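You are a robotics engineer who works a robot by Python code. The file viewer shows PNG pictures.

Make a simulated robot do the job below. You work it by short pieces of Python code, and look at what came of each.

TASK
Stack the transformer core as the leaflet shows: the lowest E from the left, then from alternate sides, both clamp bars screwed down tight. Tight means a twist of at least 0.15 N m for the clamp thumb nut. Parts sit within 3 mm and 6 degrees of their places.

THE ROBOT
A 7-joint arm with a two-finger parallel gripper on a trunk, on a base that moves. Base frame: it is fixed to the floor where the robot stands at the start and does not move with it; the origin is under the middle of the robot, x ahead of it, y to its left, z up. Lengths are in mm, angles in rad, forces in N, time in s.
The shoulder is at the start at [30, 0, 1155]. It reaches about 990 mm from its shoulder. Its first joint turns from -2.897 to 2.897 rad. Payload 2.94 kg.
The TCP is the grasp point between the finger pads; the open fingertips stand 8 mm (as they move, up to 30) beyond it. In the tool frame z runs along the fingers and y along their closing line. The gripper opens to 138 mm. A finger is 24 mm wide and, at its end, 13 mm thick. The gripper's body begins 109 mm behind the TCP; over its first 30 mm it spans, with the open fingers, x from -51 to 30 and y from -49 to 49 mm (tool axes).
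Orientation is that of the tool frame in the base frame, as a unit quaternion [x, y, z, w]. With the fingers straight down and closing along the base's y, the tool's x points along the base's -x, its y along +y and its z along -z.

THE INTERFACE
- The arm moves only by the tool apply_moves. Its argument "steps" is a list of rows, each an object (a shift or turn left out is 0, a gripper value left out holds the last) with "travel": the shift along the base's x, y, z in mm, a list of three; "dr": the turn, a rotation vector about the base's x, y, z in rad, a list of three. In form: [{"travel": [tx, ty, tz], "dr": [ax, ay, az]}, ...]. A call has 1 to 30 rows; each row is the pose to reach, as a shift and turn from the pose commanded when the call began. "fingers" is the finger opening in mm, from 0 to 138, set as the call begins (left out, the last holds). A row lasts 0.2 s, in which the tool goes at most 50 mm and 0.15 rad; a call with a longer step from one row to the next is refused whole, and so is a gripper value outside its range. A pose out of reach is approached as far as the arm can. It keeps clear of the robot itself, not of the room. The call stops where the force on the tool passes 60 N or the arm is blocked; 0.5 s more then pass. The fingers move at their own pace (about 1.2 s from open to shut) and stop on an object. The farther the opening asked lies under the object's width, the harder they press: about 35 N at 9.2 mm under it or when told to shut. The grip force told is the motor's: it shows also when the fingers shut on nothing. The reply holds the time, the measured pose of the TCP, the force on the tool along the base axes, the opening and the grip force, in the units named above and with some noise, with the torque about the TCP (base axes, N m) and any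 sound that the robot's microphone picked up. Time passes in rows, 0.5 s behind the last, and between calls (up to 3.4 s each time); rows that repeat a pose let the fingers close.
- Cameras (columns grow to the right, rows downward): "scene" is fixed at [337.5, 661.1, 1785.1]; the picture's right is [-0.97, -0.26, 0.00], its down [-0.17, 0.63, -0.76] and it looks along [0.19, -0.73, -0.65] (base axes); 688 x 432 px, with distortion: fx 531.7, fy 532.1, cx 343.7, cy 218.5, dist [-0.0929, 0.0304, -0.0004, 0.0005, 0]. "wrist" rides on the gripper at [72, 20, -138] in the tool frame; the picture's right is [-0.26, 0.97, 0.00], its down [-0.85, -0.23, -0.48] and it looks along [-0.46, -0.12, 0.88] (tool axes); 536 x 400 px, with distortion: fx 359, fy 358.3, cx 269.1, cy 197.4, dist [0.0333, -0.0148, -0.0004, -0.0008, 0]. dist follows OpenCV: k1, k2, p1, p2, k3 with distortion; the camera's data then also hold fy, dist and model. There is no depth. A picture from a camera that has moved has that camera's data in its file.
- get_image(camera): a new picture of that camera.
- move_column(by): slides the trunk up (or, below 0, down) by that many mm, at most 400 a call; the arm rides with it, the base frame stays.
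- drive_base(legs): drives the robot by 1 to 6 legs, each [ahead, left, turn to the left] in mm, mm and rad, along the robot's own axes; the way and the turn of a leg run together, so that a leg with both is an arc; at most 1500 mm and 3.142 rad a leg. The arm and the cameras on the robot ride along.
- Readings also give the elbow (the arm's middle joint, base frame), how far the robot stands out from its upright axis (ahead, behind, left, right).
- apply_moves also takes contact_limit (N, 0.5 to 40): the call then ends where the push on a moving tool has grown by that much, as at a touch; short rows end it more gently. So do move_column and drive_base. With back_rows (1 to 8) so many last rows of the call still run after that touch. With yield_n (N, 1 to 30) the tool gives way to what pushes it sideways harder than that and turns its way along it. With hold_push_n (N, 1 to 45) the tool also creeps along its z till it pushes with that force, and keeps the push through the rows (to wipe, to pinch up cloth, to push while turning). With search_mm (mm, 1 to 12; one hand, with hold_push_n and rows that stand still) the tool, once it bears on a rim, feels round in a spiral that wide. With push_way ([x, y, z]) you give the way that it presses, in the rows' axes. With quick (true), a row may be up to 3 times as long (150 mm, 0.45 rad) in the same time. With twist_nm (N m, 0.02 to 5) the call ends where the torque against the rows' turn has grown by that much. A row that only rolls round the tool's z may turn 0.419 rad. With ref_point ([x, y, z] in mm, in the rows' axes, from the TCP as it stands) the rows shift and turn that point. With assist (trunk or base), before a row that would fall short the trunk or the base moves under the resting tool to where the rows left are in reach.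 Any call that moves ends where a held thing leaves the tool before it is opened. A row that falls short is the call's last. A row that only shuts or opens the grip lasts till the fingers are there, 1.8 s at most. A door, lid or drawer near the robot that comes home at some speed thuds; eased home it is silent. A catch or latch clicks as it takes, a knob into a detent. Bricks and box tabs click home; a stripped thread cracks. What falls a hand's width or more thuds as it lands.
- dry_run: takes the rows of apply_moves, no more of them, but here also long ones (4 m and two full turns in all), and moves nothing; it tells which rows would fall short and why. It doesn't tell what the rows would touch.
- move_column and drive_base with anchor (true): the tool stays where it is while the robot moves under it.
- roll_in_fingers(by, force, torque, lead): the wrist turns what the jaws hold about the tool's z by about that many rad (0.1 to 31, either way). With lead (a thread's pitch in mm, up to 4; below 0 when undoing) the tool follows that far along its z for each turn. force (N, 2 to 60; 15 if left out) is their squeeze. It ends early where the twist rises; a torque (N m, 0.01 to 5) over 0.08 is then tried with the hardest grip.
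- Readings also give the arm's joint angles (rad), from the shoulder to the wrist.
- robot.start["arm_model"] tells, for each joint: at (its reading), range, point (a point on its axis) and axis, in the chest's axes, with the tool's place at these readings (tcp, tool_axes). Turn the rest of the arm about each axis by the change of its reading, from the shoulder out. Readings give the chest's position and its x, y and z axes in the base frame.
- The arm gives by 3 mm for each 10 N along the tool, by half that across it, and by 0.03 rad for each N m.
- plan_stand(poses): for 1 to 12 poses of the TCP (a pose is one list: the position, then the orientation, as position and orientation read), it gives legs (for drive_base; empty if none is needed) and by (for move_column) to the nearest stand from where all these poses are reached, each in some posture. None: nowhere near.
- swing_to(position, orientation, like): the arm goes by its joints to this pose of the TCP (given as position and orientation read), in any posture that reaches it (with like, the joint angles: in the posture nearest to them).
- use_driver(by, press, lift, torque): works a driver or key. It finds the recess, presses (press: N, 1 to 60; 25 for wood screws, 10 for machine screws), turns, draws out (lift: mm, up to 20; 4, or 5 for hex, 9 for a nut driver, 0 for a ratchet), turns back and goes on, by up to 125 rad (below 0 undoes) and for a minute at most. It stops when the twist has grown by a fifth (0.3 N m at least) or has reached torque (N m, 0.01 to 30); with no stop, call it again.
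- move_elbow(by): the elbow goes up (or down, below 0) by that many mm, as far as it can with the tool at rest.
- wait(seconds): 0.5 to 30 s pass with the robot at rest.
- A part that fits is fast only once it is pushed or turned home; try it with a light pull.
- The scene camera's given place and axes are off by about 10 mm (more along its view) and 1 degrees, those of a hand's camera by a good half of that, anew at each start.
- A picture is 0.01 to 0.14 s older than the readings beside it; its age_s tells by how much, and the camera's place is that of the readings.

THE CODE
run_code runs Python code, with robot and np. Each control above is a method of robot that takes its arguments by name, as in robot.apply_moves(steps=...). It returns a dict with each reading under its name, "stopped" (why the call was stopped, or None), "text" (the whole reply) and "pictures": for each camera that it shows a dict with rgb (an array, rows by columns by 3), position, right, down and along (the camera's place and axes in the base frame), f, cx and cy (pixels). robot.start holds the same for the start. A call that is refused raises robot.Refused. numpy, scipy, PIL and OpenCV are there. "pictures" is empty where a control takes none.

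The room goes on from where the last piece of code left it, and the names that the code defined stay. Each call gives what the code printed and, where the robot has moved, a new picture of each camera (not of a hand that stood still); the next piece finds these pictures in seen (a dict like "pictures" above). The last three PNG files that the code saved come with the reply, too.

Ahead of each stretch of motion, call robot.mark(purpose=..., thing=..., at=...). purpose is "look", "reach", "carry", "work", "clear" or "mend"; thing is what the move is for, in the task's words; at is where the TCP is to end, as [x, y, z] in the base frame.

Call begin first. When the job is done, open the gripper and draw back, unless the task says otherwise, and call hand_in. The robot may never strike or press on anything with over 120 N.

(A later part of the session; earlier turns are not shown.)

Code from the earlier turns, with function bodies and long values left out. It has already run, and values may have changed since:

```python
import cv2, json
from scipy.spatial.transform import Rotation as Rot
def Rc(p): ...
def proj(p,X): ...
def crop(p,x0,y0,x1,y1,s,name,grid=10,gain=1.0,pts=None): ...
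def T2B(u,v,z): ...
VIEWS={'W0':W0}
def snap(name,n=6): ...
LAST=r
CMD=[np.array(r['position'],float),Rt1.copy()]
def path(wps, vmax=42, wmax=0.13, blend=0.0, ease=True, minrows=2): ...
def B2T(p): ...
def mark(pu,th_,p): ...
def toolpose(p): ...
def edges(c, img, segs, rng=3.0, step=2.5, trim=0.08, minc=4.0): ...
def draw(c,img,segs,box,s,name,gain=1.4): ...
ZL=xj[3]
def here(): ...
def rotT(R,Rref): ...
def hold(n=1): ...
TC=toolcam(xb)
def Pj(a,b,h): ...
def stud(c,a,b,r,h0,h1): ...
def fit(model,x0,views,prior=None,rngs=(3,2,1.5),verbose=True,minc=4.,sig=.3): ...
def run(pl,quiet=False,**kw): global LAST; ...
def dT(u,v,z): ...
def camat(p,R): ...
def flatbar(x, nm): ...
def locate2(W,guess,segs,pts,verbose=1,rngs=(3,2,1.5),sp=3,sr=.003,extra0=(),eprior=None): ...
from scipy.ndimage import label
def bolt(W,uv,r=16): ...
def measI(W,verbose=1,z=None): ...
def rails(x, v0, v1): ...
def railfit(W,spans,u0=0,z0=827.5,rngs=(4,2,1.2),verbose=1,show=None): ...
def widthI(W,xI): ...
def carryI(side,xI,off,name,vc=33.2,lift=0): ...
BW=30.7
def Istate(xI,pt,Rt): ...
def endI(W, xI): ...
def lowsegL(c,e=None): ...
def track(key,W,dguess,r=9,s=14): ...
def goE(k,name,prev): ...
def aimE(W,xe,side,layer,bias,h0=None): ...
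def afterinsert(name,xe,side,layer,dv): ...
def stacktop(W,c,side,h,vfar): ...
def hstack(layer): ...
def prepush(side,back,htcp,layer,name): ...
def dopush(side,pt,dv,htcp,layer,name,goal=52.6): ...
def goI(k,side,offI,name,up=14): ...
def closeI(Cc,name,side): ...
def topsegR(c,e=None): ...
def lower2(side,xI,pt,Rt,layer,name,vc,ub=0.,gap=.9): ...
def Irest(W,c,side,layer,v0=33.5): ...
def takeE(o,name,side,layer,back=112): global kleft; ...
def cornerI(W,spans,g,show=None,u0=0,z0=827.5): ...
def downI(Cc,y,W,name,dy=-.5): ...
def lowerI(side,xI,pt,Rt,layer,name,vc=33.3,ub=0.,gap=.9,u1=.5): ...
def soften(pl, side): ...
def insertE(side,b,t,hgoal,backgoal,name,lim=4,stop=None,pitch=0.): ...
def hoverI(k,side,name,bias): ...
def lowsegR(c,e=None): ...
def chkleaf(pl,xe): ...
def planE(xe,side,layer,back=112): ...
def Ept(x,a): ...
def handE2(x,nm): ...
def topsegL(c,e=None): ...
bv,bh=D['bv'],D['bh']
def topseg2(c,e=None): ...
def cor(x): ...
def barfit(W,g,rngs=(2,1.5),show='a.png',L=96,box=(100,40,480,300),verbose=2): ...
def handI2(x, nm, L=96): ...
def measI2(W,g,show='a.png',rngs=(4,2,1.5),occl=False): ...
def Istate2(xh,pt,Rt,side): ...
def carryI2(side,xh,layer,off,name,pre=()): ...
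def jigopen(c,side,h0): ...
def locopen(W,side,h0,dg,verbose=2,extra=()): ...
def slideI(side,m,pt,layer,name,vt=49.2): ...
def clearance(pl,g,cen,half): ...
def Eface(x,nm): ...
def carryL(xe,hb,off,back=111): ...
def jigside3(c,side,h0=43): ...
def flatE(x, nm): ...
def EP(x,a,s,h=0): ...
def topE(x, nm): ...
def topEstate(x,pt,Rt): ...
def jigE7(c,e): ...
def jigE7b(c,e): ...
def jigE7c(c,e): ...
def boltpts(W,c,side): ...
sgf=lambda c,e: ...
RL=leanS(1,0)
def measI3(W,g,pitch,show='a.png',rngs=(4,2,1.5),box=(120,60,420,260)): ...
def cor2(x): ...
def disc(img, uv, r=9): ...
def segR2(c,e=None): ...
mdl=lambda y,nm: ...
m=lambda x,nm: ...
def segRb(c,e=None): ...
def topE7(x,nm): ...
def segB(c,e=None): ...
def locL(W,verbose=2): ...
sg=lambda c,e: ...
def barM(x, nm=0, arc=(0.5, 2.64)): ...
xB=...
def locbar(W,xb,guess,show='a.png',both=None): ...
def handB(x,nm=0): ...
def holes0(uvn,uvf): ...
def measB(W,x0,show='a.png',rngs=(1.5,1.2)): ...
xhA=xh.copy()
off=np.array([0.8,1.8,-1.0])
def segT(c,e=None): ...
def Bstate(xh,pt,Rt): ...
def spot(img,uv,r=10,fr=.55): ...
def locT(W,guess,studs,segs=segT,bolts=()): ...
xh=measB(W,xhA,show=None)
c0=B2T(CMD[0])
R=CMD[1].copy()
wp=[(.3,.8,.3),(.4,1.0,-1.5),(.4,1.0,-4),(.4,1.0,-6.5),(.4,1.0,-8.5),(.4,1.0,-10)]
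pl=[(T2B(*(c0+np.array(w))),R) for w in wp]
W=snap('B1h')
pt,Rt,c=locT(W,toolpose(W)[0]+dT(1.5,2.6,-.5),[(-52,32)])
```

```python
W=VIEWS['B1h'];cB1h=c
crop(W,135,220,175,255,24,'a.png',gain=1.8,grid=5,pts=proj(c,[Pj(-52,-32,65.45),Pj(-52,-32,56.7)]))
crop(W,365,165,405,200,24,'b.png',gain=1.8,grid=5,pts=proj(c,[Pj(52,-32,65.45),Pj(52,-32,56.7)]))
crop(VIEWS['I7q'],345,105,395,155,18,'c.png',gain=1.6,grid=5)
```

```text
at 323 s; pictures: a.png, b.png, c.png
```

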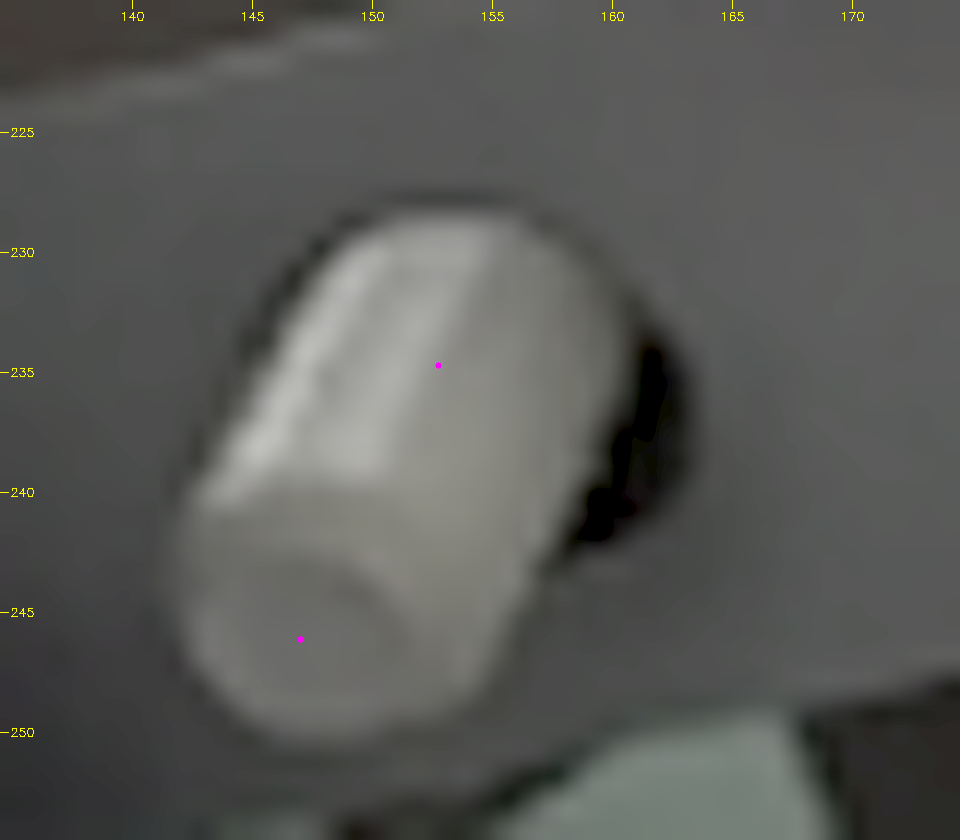

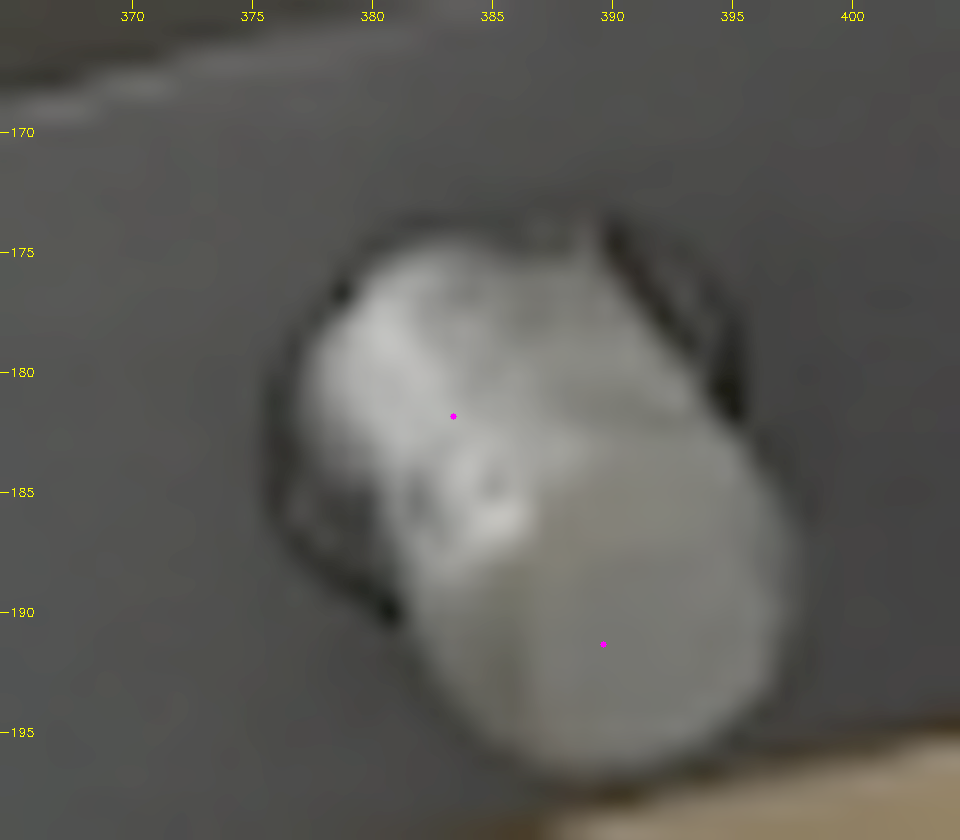

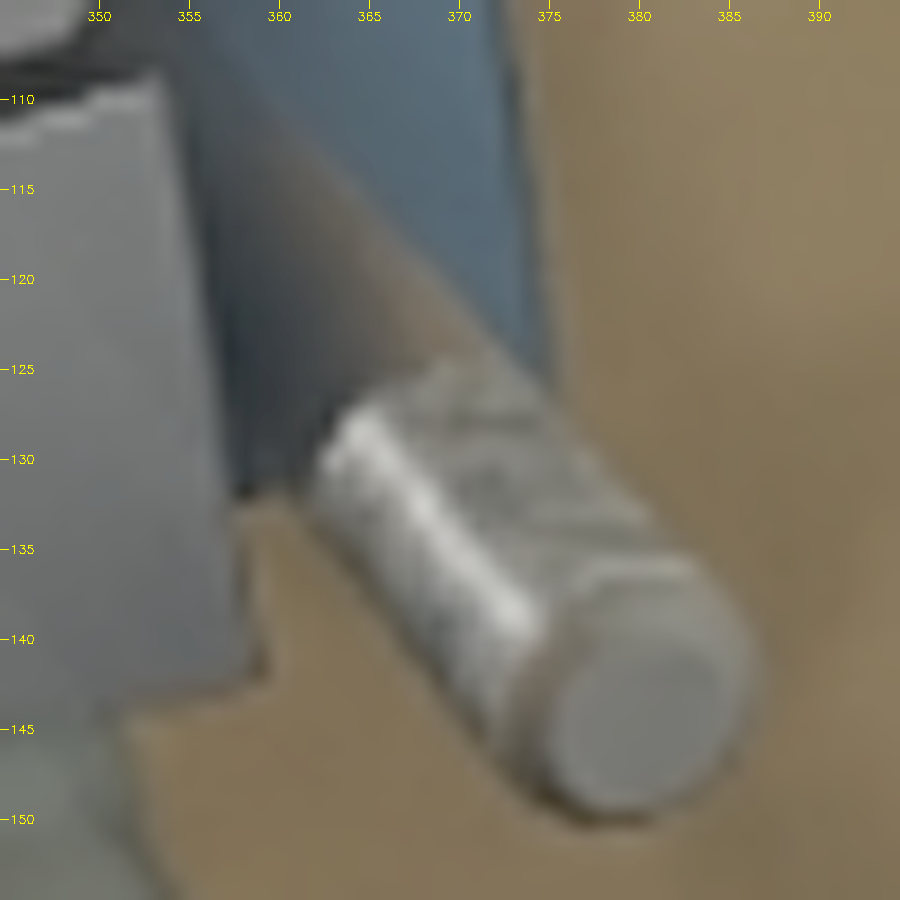

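```python
c0=B2T(CMD[0]);R=CMD[1].copy()
wp=[(-.4,.4,-.2),(-.8,.7,-.6),(-1.0,.9,-1.3),(-1.0,.9,-3),(-1.0,.9,-5.5),(-1.0,.9,-8),(-1.0,.9,-10)]
pl=[(T2B(*(c0+np.array(w))),R) for w in wp]
r=run(pl,contact_limit=6)
W=snap('B1i')
pt,Rt,c=locT(W,toolpose(W)[0]+dT(1.5,2.2,-.8),[(-52,32)])
Bstate(xhA,pt,Rt)
crop(W,60,40,480,300,2.8,'b.png',gain=1.6,grid=20)
```

```text
t 324.5 stop stopped in row 6: the force on the tool changed by as much as was asked; the commanded pose now lies on the row's line, as far along as the tool got cmd [ -2.6 -33.7 960.5] read-cmd [ 2.3 -0.5 -0. ] F [ 0.3 -1.4 -0.6] tq [-0.02, -0.11, -0.02] open 132.2 35.5 q [-1.14, 0.52, -0.89, 2.07, 0.57, 0.81, 1.47]
["stopped in row 6: the force on the tool changed by as much as was asked; the commanded pose now lies on the row's line, as far along as the tool got"]
spot r 5.79; [[71.0, 104.6]]
loc 184 med|r| 0.06 {0: 0.03, 1: -0.04, 2: 0.39, 3: -0.6, 4: -0.03, 5: -0.0}
pts [[0.2, 0.5]]
tool [ 7.2000e-01 -3.1260e+01  9.5993e+02] off [ 3.29  2.43 -0.62] rot [0.0046 0.0015 0.0047] vs reading [2.57 2.36 0.6 ] [ 0.0008  0.0033 -0.0019]
hole bottoms near [-51.4  -31.48  48.77] far [ 52.6 -31.3  48.9]
at 325 s; pictures: scene, wrist, b.png
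```

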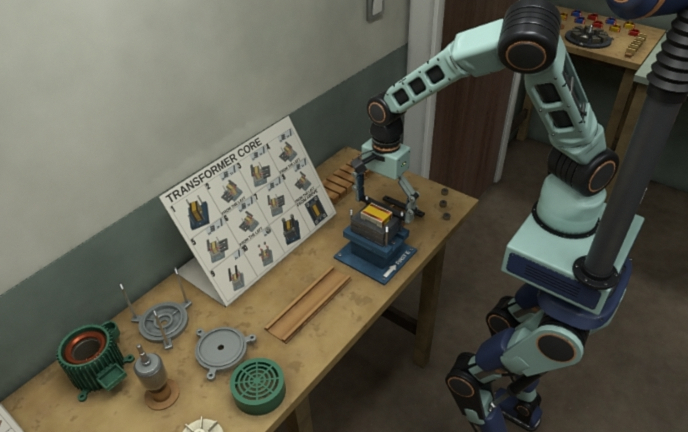

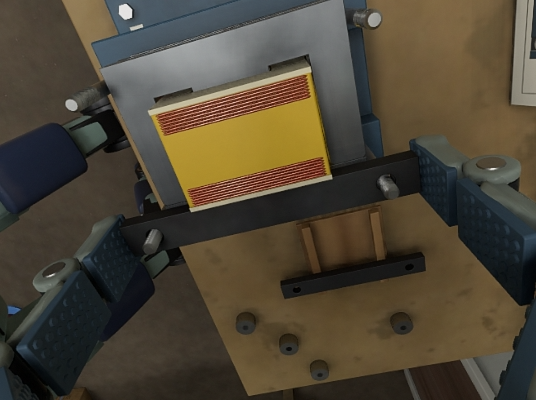

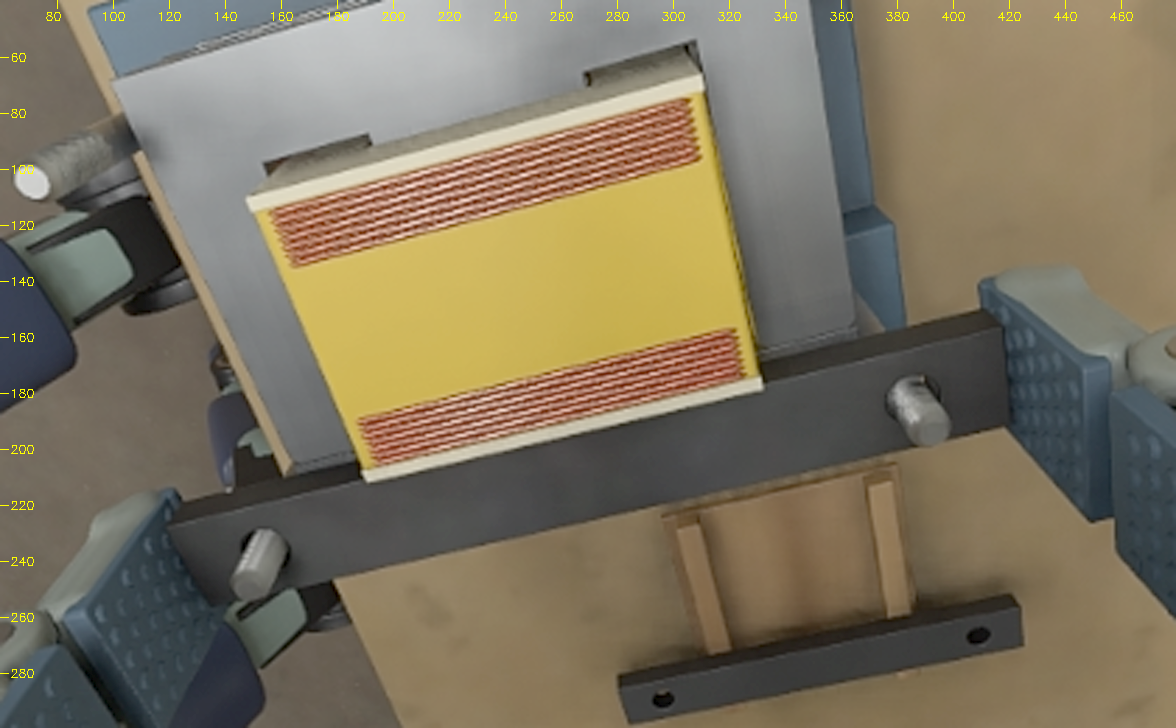

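```python
def edgeoff(W,x):
    S=handB(x)[:3];S=[(s[0],s[1],.2,.8) for s in S[1::-1]]+[(S[2][0],S[2][1],.03,.15),(S[2][0],S[2][1],.86,.95)]
    e=edges(TC,W['f32'],S,rng=2,minc=1.5);out={}
    for i,t,p,n,g in e:
        A,B=np.array(S[i][0]),np.array(S[i][1]);out.setdefault((i,int(t>.5)),[]).append((p-proj(TC,A+t*(B-A))[0])@n)
    return {k:round(float(np.median(v)),2) for k,v in out.items()}
for k in['B1e','B1f','B1g','B1h','B1i']: print(k,edgeoff(VIEWS[k],xhA))
x=xhA.copy();x[2]-=1;print('if z+1',edgeoff(VIEWS['B1f'],x))
W=VIEWS['B1i']
crop(W,135,220,175,255,14,'a.png',gain=1.8,grid=5,pts=proj(c,[Pj(-52,-32,65.45),Pj(-52,-32,56.)]))
crop(W,365,165,405,200,14,'b.png',gain=1.8,grid=5,pts=proj(c,[Pj(52,-32,65.45),Pj(52,-32,56.)]))
print(LAST['text'])
```

```text
B1e {(0, 0): -0.04, (0, 1): -0.02, (1, 0): -0.16, (1, 1): -0.03, (2, 0): 0.11, (3, 1): -0.04}
B1f {(0, 0): -0.0, (0, 1): 0.0, (1, 0): -0.19, (1, 1): -0.06, (2, 0): 0.03, (3, 1): -0.09}
B1g {(0, 0): -1.57, (0, 1): -1.42, (1, 0): -0.12, (1, 1): -0.07, (2, 0): 0.01, (3, 1): -0.09}
B1h {(0, 0): -1.52, (0, 1): -1.29, (1, 0): -0.13, (1, 1): -0.06, (2, 0): 0.0, (3, 1): -0.05}
B1i {(0, 0): 1.63, (0, 1): 1.68, (1, 0): -0.13, (1, 1): 0.02, (2, 0): -0.0, (3, 1): -0.05}
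if z+1 {(0, 0): -1.04, (0, 1): -1.04, (1, 0): -1.32, (1, 1): -1.24, (2, 0): -0.94, (3, 1): -1.06}
clock: 324.5
position: [533.9, -320.8, 960.5]
orientation: [0.828, 0.561, 0.002, 0.001]
wrist_force: [-0.3, -1.4, -0.6]
torque: [-0.02, -0.11, -0.02]
opening: 132.2
gripper_force: 35.5
joint angles: [-1.14, 0.525, -0.894, 2.066, 0.569, 0.808, 1.468]
elbow: [281.3, -208.1, 1453.7]
joints allow a turn about the tool's z of: [1.92, -5.934]
trunk travel left (down, up): [-372.0, 82.0]
robot x, y, heading: [87.8, -310.4, -0.385]
stands out: [502.0, 283.0, 283.0, 283.0]
chest position: [91.2, -313.6, 1151.8]
chest axes: [[0.9262, -0.377, 0.0], [0.377, 0.9262, 0.0], [0.0, 0.0, 1.0]]
stopped in row 6: the force on the tool changed by as much as was asked; the commanded pose now lies on the row's line, as far along as the tool got
at 325 s; pictures: a.png, b.png
```

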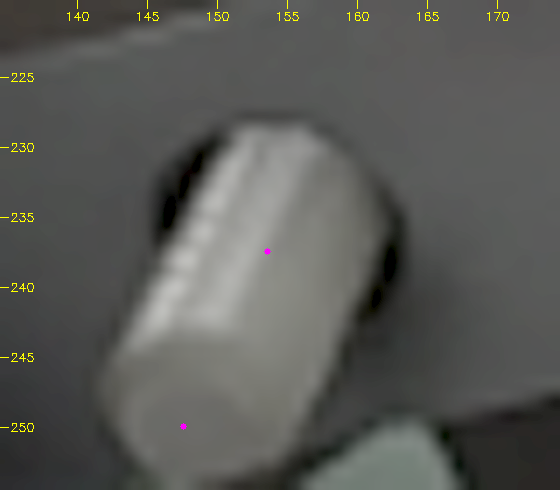

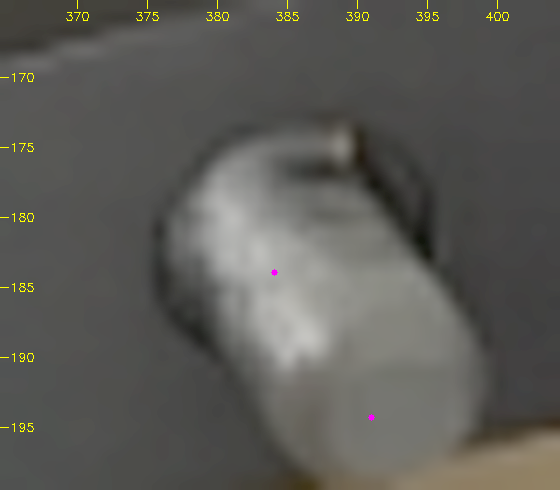

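```python
mark('work','first clamp bar, seated on the stack',Pj(0,-32,52.8))
r=run(hold(2),hold_push_n=8,search_mm=1.5)
W=snap('B1j')
pt,Rt,c=locT(W,toolpose(W)[0]+dT(1.5,2.2,-.8),[(-52,32)])
Bstate(xhA,pt,Rt);print(edgeoff(W,xhA))
crop(W,60,40,480,300,2.8,'b.png',gain=1.6,grid=20)
```

```text
t 328.5 stop stopped in row 2: it sank and bears again, or is held from two sides; the commanded pose is now the measured one cmd [ -4.1 -35.7 954.9] read-cmd [2.8 1.9 0.2] F [-0.5  0.2  0.5] tq [-0.04, -0.06, 0.0] open 132.2 34.9 q [-1.11, 0.54, -0.87, 2.06, 0.58, 0.82, 1.45]
['mean force: [-0.01, 0.08, 5.05]', 'the tool went since the first touch: [-0.3, -1.2, -4.9]', 'stopped in row 2: it sank and bears again, or is held from two sides; the commanded pose is now the measured one']
spot r 5.93; [[64.1, 104.8]]
loc 188 med|r| 0.06 {0: 0.02, 1: -0.05, 2: 0.54, 3: -0.61, 4: -0.04, 5: -0.03}
pts [[0.2, 0.5]]
tool [ 2.000e-02 -3.240e+01  9.545e+02] off [ 4.07  3.3  -0.4 ] rot [ 0.0117  0.0164 -0.001 ] vs reading [3.36 3.23 0.82] [ 0.0013  0.0017 -0.0012]
hole bottoms near [-52.24 -32.26  44.11] far [ 51.75 -32.65  42.69]
{(0, 0): 0.59, (0, 1): 0.84, (1, 0): -0.12, (1, 1): -0.01, (2, 0): 0.07, (3, 1): -0.01}
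at 328 s; pictures: scene, wrist, b.png
```

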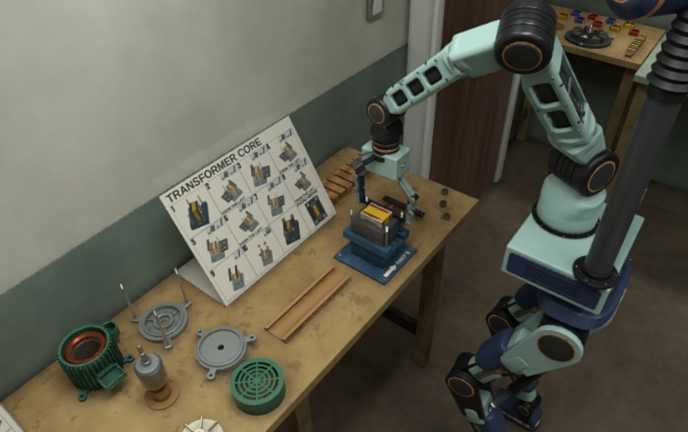

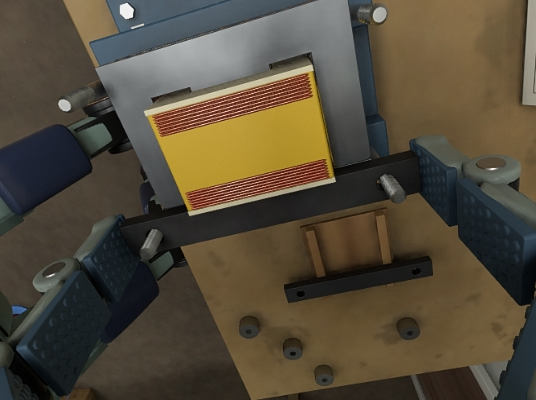

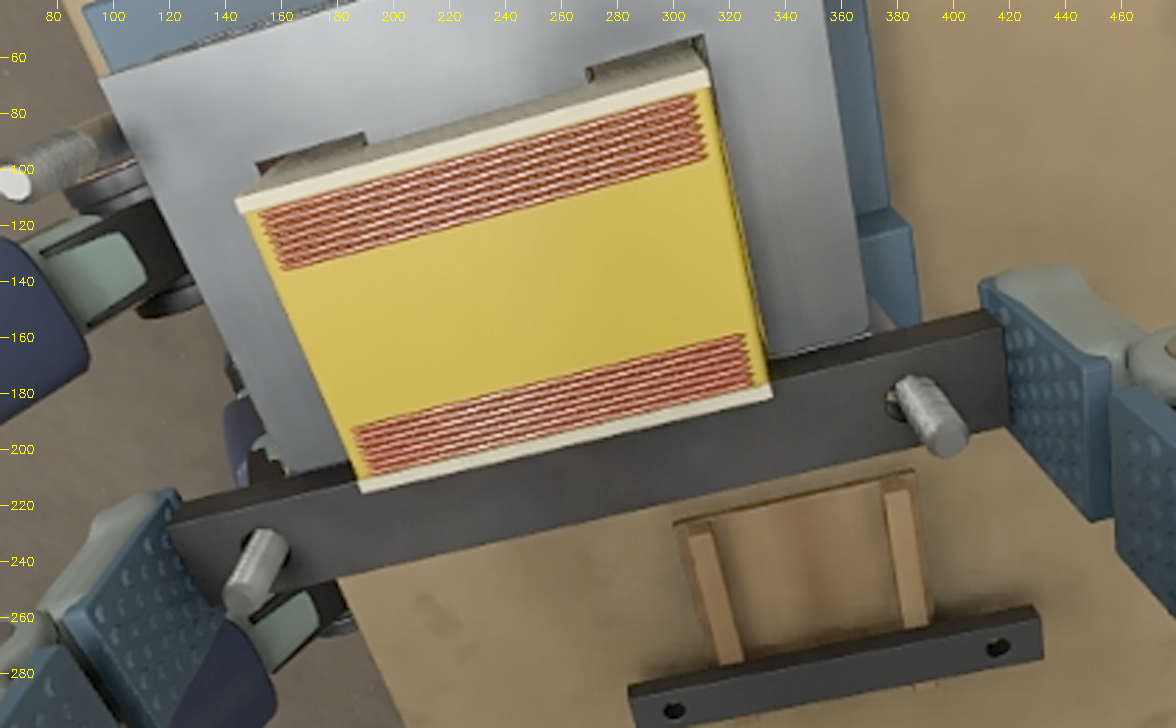

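```python
def avgpose(n=12):
    ps=[here() for _ in range(n)];return np.mean([p[0] for p in ps],0),Rot.from_matrix([p[1] for p in ps]).mean().as_matrix(),np.std([p[0] for p in ps],0)
p_,R_,s_=avgpose();print(B2T(p_),s_,rotT(R_,RL),'true-reading',B2T(pt)-B2T(p_),rotT(Rt,R_))
CMD[0],CMD[1]=p_,R_
c0=B2T(CMD[0]);Rg=Rot.from_rotvec(-dT(0.002,0.003,0.002)).as_matrix()@RL
t1=np.array([39.95,-190.3,854])-np.array([0.3,1.5,-2])
mark('clear','first clamp bar',T2B(0,-40,975))
pl=hold(2)+path([(T2B(c0[0],c0[1]-1,c0[2]+12),CMD[1]),(T2B(c0[0]+1,-55,977),Rg),(T2B(12,-105,965),Rg),(T2B(33,-170,910),Rg),(T2B(t1[0]-.3,t1[1]+1.5,875),Rg),(T2B(*t1),Rg)],blend=1,vmax=30)
print(np.array([B2T(p[0]) for p in pl]).round(1))
```

```text
[ -3.33234459 -35.63275224 953.67637131] [1.13686838e-13 5.68434189e-14 1.13686838e-13] [0.0084 0.014  0.0094] true-reading [3.35610545 3.2338844  0.82131464] [ 0.0013  0.0017 -0.0012]
[[  -3.3  -35.6  953.7]
 [  -3.3  -35.6  953.7]
 [  -3.3  -37.1  966.9]
 [  -1.4  -59.5  976.8]
 [   6.1  -86.   971.5]
 [  13.8 -110.7  962.5]
 [  20.9 -133.1  948.2]
 [  27.7 -153.6  929.1]
 [  33.4 -171.2  908.5]
 [  38.4 -187.1  885.4]
 [  39.6 -191.3  865.9]
 [  39.6 -191.8  856. ]]
at 328 s; pictures: none, as the robot has not moved
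```

```python
CMD[0]=T2B(-1.0,-34.5,955.2);c0=B2T(CMD[0])
pl=hold(2)+path([(T2B(c0[0],c0[1]-1,c0[2]+12),CMD[1]),(T2B(c0[0]+1,-55,977),Rg),(T2B(12,-105,965),Rg),(T2B(33,-170,910),Rg),(T2B(t1[0]-.3,t1[1]+1.5,875),Rg),(T2B(*t1),Rg)],blend=1,vmax=30)
mark('reach','second clamp bar',T2B(40,-190.3,837))
r=run(pl,fingers=138)
W=snap('B2b')
xB[4:7]=[132,16.9,3.9]
def locbar(W,xb,guess,show='a.png'):
    sg=lambda c,e:barM(xb)[:4]+barM(xb)[5:]
    pt,Rt,c,e=locate2(W,guess,sg,[],2,rngs=(6,3,1.5),sp=3,sr=.002)
    if show: draw(c,W['rgb'],sg(c,0),(60,60,536,340),2.4,show,gain=1.8)
    return pt,Rt,c
pt,Rt,c=locbar(W,xB,toolpose(W)[0]+dT(0,1.5,-1.3))
```

```text
t 331.4 stop None cmd [  39.6 -191.8  856. ] read-cmd [-0.1  1.1 -1.5] F [ 0.7 -0.3 -0.1] tq [-0.01, -0.01, 0.01] open 138.1 0.0 q [-0.56, 0.74, -0.67, 2.07, 0.81, 0.61, 0.9]
loc 218 med|r| 0.07 {0: 0.01, 1: -0.02, 2: -0.08, 3: -0.06, 4: -0.34, 5: 0.13, 6: 0.36, 7: 0.34, 8: -0.45, 9: -0.04, 10: 0.18, 11: 0.02}
tool [  40.26 -188.91  853.74] off [ 0.61  2.89 -2.26] rot [ 0.0017 -0.0009  0.0029] vs reading [ 1.34  2.06 -2.  ] [-0.0001 -0.0003 -0.0007]
at 331 s; pictures: scene, wrist, a.png
```

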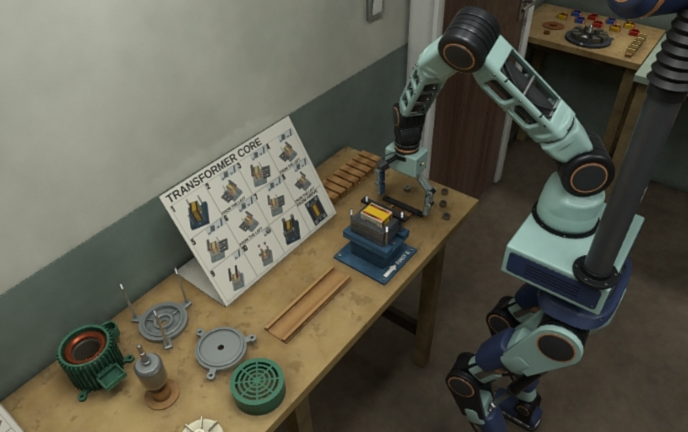

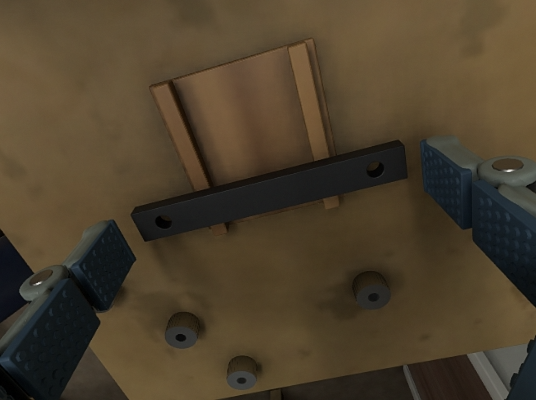

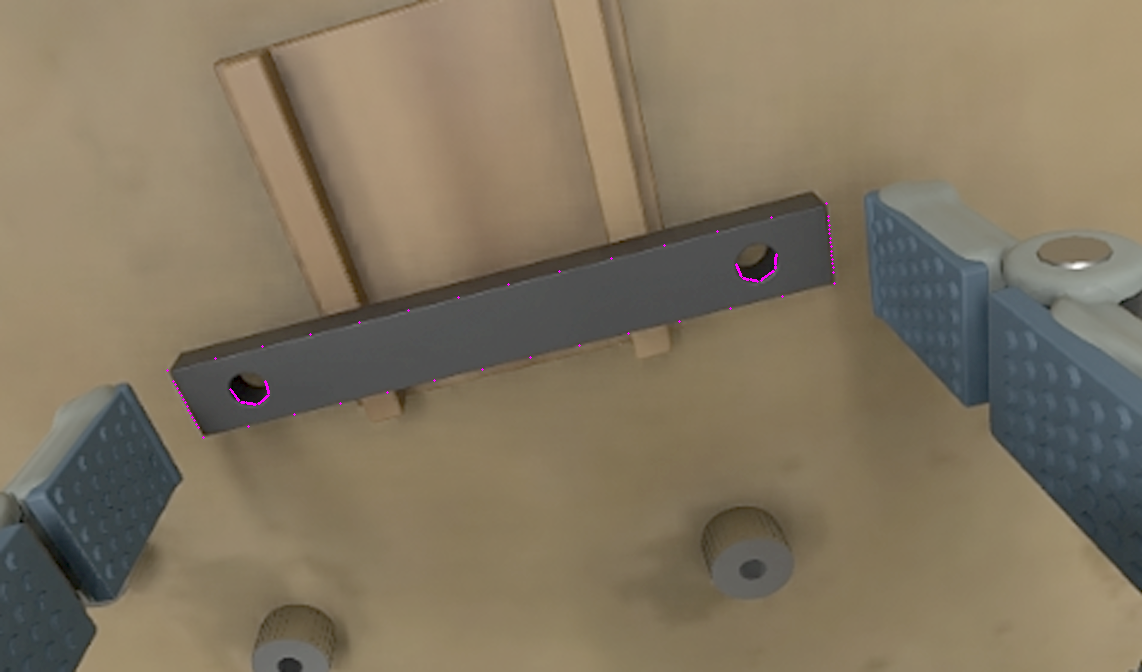

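```python
c0=B2T(CMD[0]);R=CMD[1].copy()
d=np.array([39.95,-190.3,835.6])-B2T(pt);print(d)
pl=[(T2B(*(c0+d*np.array([min(1,2*s),min(1,2*s),s]))),R) for s in (.27,.54,.8,1)]
r=run(pl,contact_limit=6)
W=snap('B2c')
pt,Rt,c=locbar(W,xB,toolpose(W)[0]+dT(.8,1.8,-1.5))
if not r['stopped'] and abs(B2T(pt)[0]-40)<1.6 and abs(B2T(pt)[1]+190.3)<2:
    r=run(hold(2),fingers=115)
    W=snap('B2d');d=B2T(pt)-[39.95,-190.3,835.5];xh=measB(W,np.r_[-d[1],0,d[2],.012,0,-.003,3.9,7.4,16.85],rngs=(2.5,1.5,1.2))
    if r['gripper_force']>30 and abs(r['opening']-132)<1.5:
        c0=B2T(CMD[0]);mark('carry','second clamp bar',Pj(0,32,53))
        r=run(path([(T2B(c0[0]-1,c0[1]+1,c0[2]+14),R),(T2B(c0[0]-5,c0[1]+11,c0[2]+36),R)],blend=1,vmax=12))
        W=snap('B2e');xhB=measB(W,xh)
```

```text
[ -0.30750194  -1.3917819  -18.14467456]
t 332.7 stop None cmd [  39.3 -193.2  837.9] read-cmd [-0.1 -0.3  0.1] F [-0.2  0.   0.3] tq [-0.04, 0.03, 0.0] open 138.1 0.1 q [-0.52, 0.77, -0.62, 2.07, 0.85, 0.57, 0.87]
loc 239 med|r| 0.08 {0: 0.0, 1: -0.0, 2: -0.02, 3: 0.08, 4: -0.19, 5: 0.05, 6: 0.35, 7: 0.32, 8: 0.32, 9: 0.0, 10: -0.17, 11: -0.64}
tool [  40.05 -191.9   836.63] off [ 0.71  1.29 -1.22] rot [ 0.002  -0.0017  0.0021] vs reading [ 0.91  1.56 -0.19] [-0.0001 -0.0008 -0.0015]
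t 333.6 stop None cmd [  39.3 -193.2  837.9] read-cmd [-0.  -0.2  0.3] F [ 1.2  1.1 -0.3] tq [0.01, -0.02, 0.01] open 131.5 34.7 q [-0.52, 0.77, -0.62, 2.07, 0.85, 0.57, 0.87]
['mean force: [0.14, -0.03, 0.22]']
h 354 med|r| 0.07 
bar in hand [ 1.557e+00 -4.550e-01  5.280e-01 -4.000e-03  1.000e-03 -1.000e-03
  3.871e+00  7.278e+00  1.681e+01]
t 334.9 stop None cmd [  34.3 -182.2  873.9] read-cmd [ 1.4 -0.8 -0.7] F [-1.   0.1 -0.8] tq [0.0, -0.01, -0.01] open 131.5 34.5 q [-0.61, 0.69, -0.7, 2.09, 0.77, 0.63, 0.95]
h 352 med|r| 0.07 
bar in hand [ 1.5340e+00 -4.1800e-01  5.8700e-01 -3.0000e-03  2.0000e-03 -0.0000e+00
  3.8680e+00  7.2170e+00  1.6836e+01]
at 335 s; pictures: scene, wrist, a.png
```

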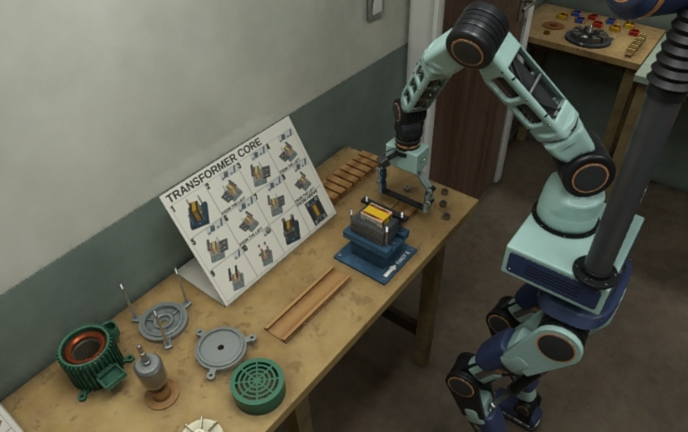

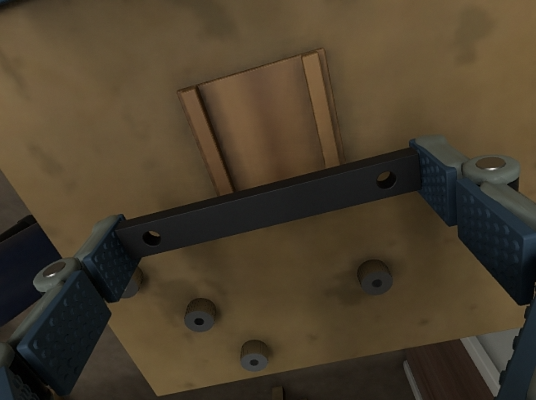

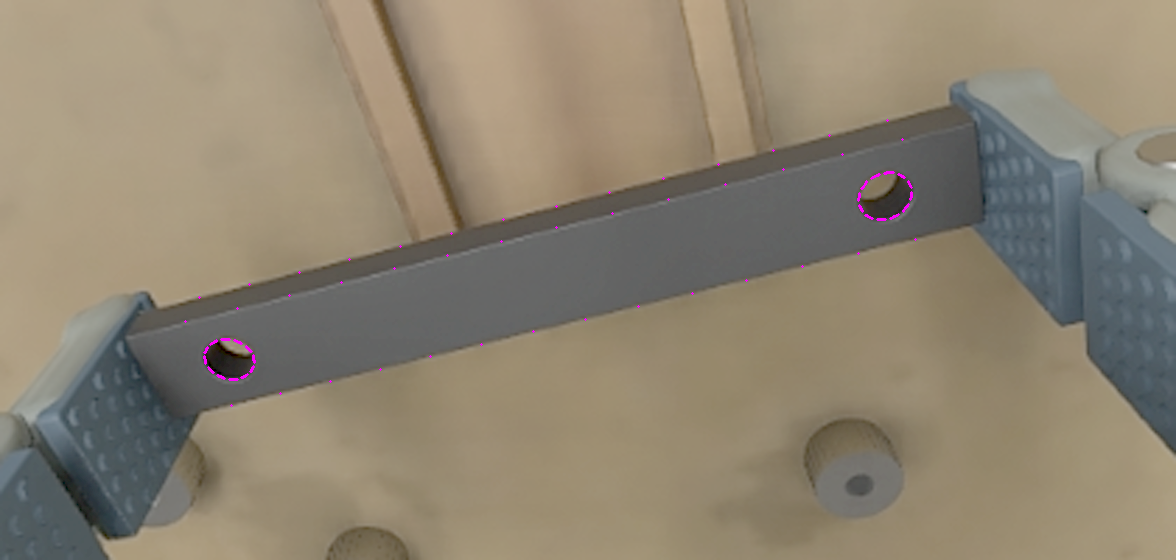

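```python
Rb=Rot.from_rotvec([0,0,xhB[3]]).as_matrix()
Rtg=Rot.from_rotvec(-dT(0.003,0.004,0.003)).as_matrix()@RL@Rb.T
off=np.array([0.8,3.0,-0.8])
tg=np.array([0.42,32.15-1.53,979.5])-off
R=CMD[1].copy()
pl=path([(T2B(22,-140,930),R),(T2B(8,-85,978),Rtg),(T2B(1,-32,992),Rtg),(T2B(tg[0],tg[1]-12,990),Rtg),(T2B(tg[0],tg[1],985),Rtg),(T2B(*tg),Rtg)],blend=1,vmax=16)
print(np.array([B2T(p[0]) for p in pl]).round(1))
r=run(pl)
W=snap('B2f');xh=measB(W,xhB,show=None)
crop(W,80,40,500,380,2.6,'b.png',gain=1.5,grid=20)
```

```text
[[ 3.310e+01 -1.782e+02  8.803e+02]
 [ 3.080e+01 -1.706e+02  8.917e+02]
 [ 2.820e+01 -1.618e+02  9.039e+02]
 [ 2.550e+01 -1.525e+02  9.157e+02]
 [ 2.280e+01 -1.428e+02  9.269e+02]
 [ 2.000e+01 -1.328e+02  9.379e+02]
 [ 1.710e+01 -1.222e+02  9.493e+02]
 [ 1.420e+01 -1.111e+02  9.601e+02]
 [ 1.130e+01 -9.940e+01  9.697e+02]
 [ 8.500e+00 -8.720e+01  9.770e+02]
 [ 5.900e+00 -7.390e+01  9.825e+02]
 [ 3.800e+00 -5.930e+01  9.875e+02]
 [ 2.100e+00 -4.410e+01  9.910e+02]
 [ 8.000e-01 -2.910e+01  9.920e+02]
 [ 0.000e+00 -1.380e+01  9.917e+02]
 [-3.000e-01  1.600e+00  9.911e+02]
 [-4.000e-01  1.660e+01  9.899e+02]
 [-4.000e-01  2.760e+01  9.854e+02]
 [-4.000e-01  2.760e+01  9.803e+02]]
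t 339.0 stop None cmd [-4.000e-01  2.760e+01  9.803e+02] read-cmd [ 0.4  0.1 -1.4] F [ 0.2 -0.4 -2.5] tq [-0.01, -0.01, 0.05] open 131.5 34.8 q [-1.24, 0.55, -0.9, 1.96, 0.55, 0.89, 1.65]
h 350 med|r| 0.09 
bar in hand [ 1.5040e+00 -3.9700e-01  6.3700e-01 -2.0000e-03  4.0000e-03  1.0000e-03
  3.8780e+00  7.1740e+00  1.6805e+01]
at 339 s; pictures: scene, wrist, b.png
```

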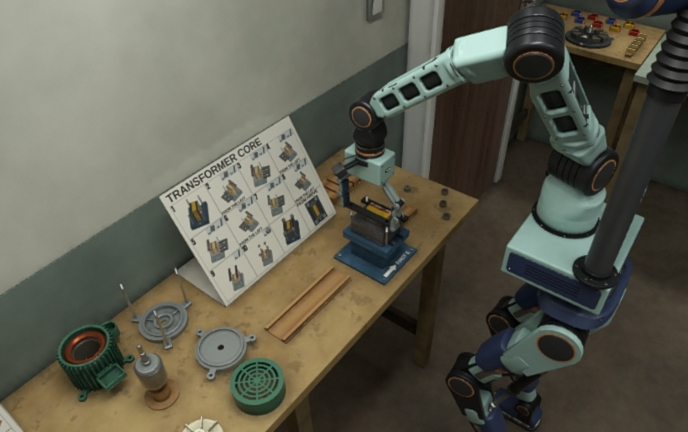

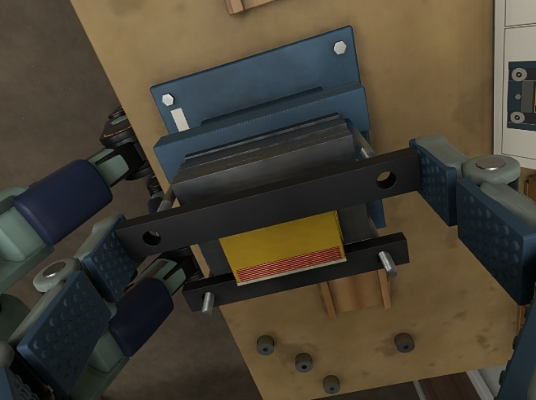

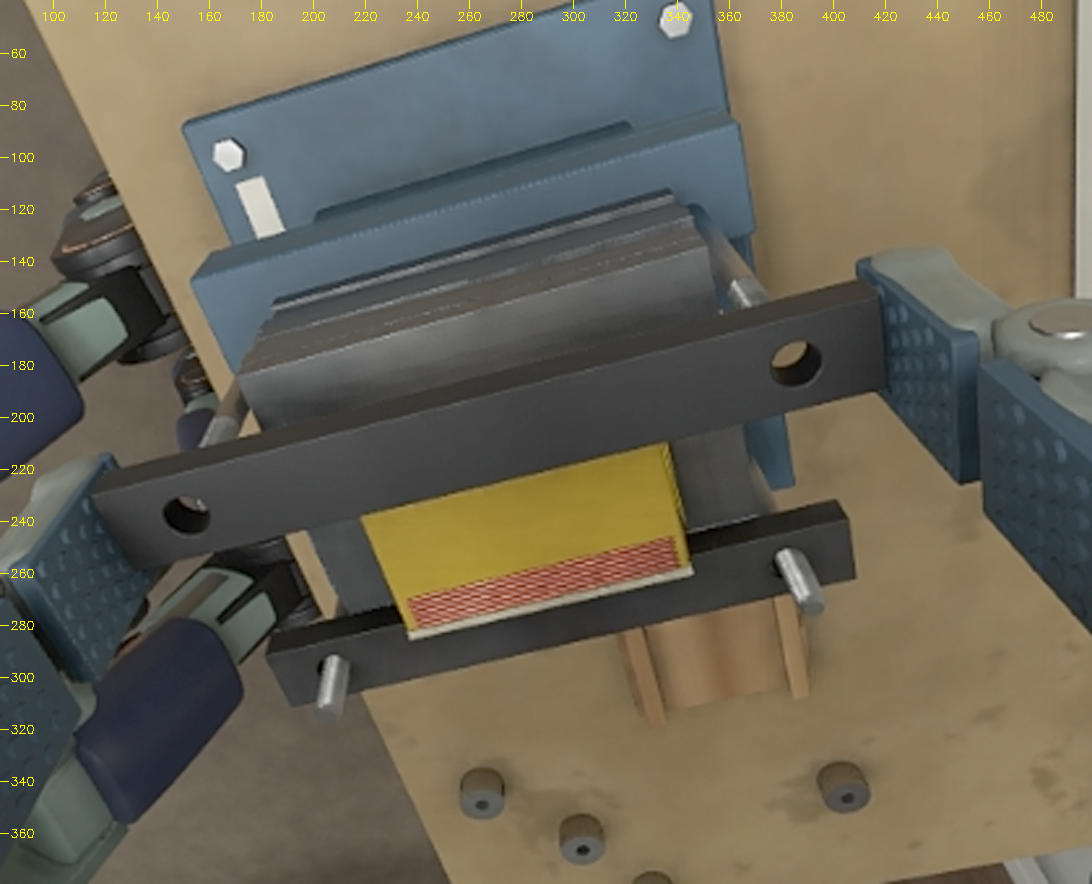

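```python
def segL(c,e=None):
    P=Pj;return [(P(-BW,-bv,bh),P(BW,-bv,bh),.03,.97),(P(-65.7,49.5,0),P(-65.7,28,0),0.1,.9),(P(65.7,49.5,0),P(65.7,26,0),0.1,.9),(P(-60,49.5,0),P(60,49.5,0),0,1),(P(65.7,-49.5,0),P(65.7,-35,0),0.1,.9)]+stud(c,52,-32,2.92,53,63)+stud(c,-52,-32,2.92,53,63)
def locLB(W,guess,extra=(),segs=segL,rngs=(2.5,1.5,1.2)):
    c=camat(guess,toolpose(W)[1]);P=list(extra)
    for a in(-68,68):
        X=Pj(a,63,-73.7);P.append((X,bolt(W,proj(c,X)[0])))
    print([p[1].round(1).tolist() for p in P])
    pt,Rt,c,e=locate2(W,guess,segs,P,2,rngs=rngs,sp=3,sr=.004)
    return pt,Rt,c
W=VIEWS['B2f']
crop(W,190,260,260,325,8,'b.png',gain=1.6,grid=5);crop(W,335,225,415,290,8,'c.png',gain=1.6,grid=5)
pt,Rt,c=locLB(W,CMD[0]+dT(*off),extra=[(Pj(-BW,-bv,bh),np.array([237.,285.])),(Pj(BW,-bv,bh),np.array([346.,260.3]))])
Bstate(xh,pt,Rt)
draw(c,W['rgb'],segL(c)+stud(c,52,32,2.92,35,65)+stud(c,-52,32,2.92,35,65)+flatbar([0,-32.3,ZL+49.4,0,132,16.8],0),(130,70,440,330),3.6,'a.png')
```

```text
[[237.0, 285.0], [346.0, 260.3], [167.2, 99.3], [339.5, 47.2]]
loc 169 med|r| 0.09 {0: -0.07, 1: -0.02, 2: 0.36, 3: 0.01, 4: 0.06, 5: 0.59, 6: 0.01, 7: 0.65, 8: 0.38}
pts [[0.2, 0.7], [0.4, 0.1], [0.1, 0.0], [-0.1, -0.2]]
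tool [9.0000e-01 2.9320e+01 9.7958e+02] off [ 1.28  1.7  -0.72] rot [ 0.0025  0.0018 -0.0035] vs reading [0.33 2.47 0.54] [-0.0001  0.0021 -0.0027]
hole bottoms near [-51.47  31.22  70.95] far [52.52 30.48 71.07]
at 339 s; pictures: b.png, c.png, a.png
```

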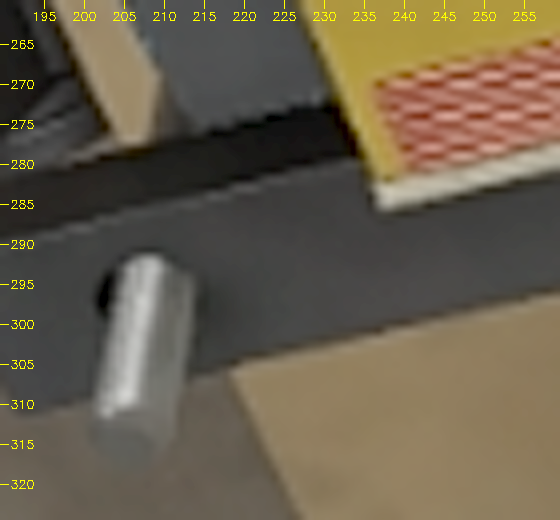

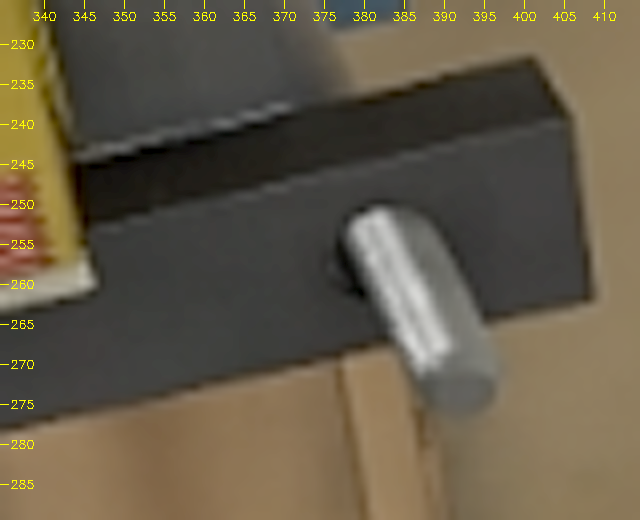

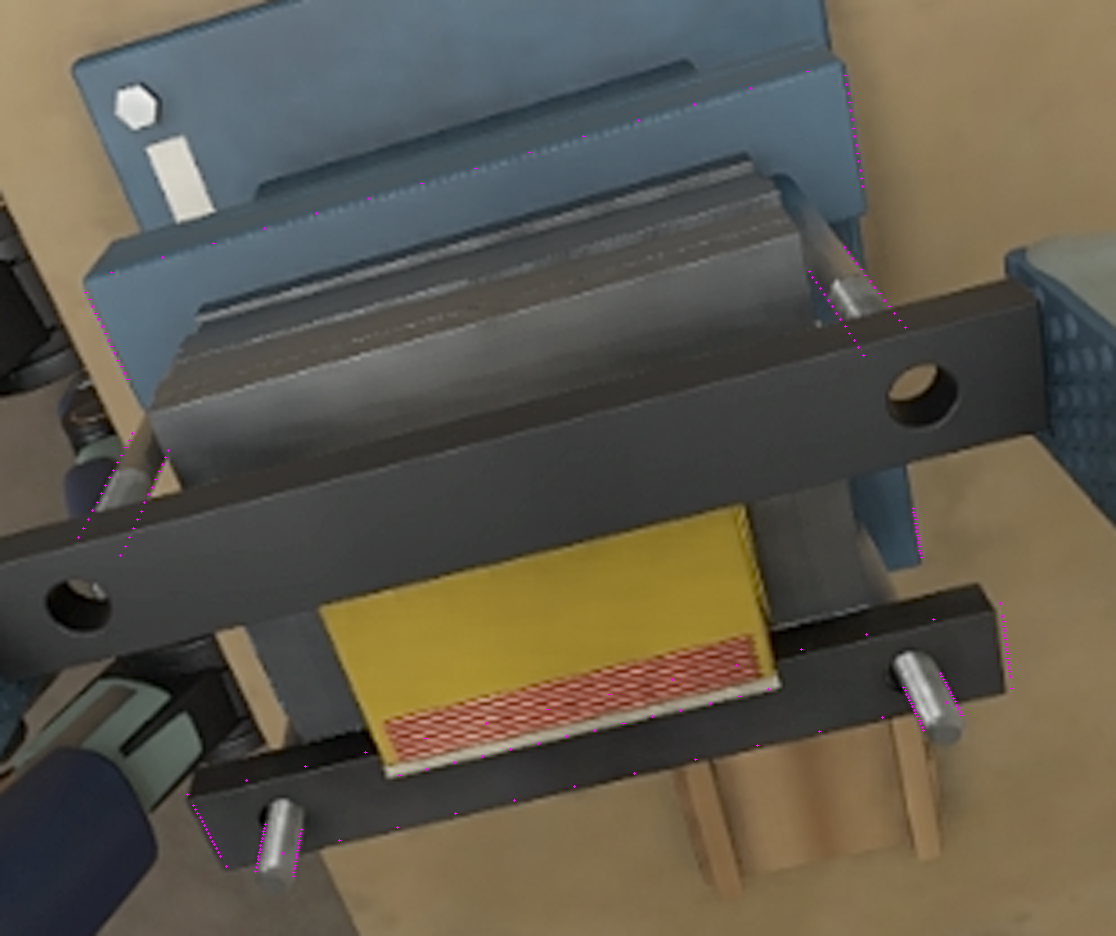

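```python
c0=B2T(CMD[0]);R=CMD[1].copy();R2=Rot.from_rotvec([0,0,.006]).as_matrix()@R
wp=[(-.4,.9,-1),(-.5,1.2,-2.5),(-.5,1.2,-5),(-.5,1.2,-8.5),(-.5,1.2,-12.5),(-.5,1.2,-16),(-.5,1.2,-18)]
pl=[(T2B(*(c0+np.array(w))),R2) for w in wp]
r=run(pl,contact_limit=5)
W=snap('B2g')
cg=camat(toolpose(W)[0]+dT(.6,2.2,0),toolpose(W)[1])
def segL2(c,e=None): return segL(c)+stud(c,52,32,2.92,62,64)+stud(c,-52,32,2.92,62,64)
pt,Rt,c=locLB(W,toolpose(W)[0]+dT(.6,2.2,0),rngs=(4,2.5,1.5,1.2))
Bstate(xh,pt,Rt)
draw(c,W['rgb'],segL(c)+stud(c,52,32,2.92,60,64.5)+stud(c,-52,32,2.92,60,64.5),(110,70,440,340),3.4,'a.png')
```

```text
t 340.9 stop None cmd [-9.000e-01  2.880e+01  9.623e+02] read-cmd [ 0.1 -0.1  0.4] F [ 0.1 -0.1 -0.9] tq [0.03, -0.03, 0.05] open 131.5 34.4 q [-1.22, 0.58, -0.86, 1.97, 0.58, 0.85, 1.62]
[[163.2, 105.7], [346.9, 52.3]]
loc 186 med|r| 0.1 {0: 0.01, 1: -0.1, 2: 0.09, 3: 0.02, 4: 0.37, 5: 0.4, 6: -0.65, 7: 0.48, 8: -0.11}
pts [[-0.1, 0.0], [-0.1, -0.2]]
tool [-4.400e-01  3.017e+01  9.605e+02] off [ 0.44  1.35 -1.8 ] rot [ 0.0048 -0.0009 -0.0006] vs reading [ 0.92  1.19 -0.73] [ 0.0022  0.0005 -0.0009]
hole bottoms near [-52.8   31.63  51.73] far [51.2  31.81 52.13]
at 341 s; pictures: scene, wrist, a.png
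```

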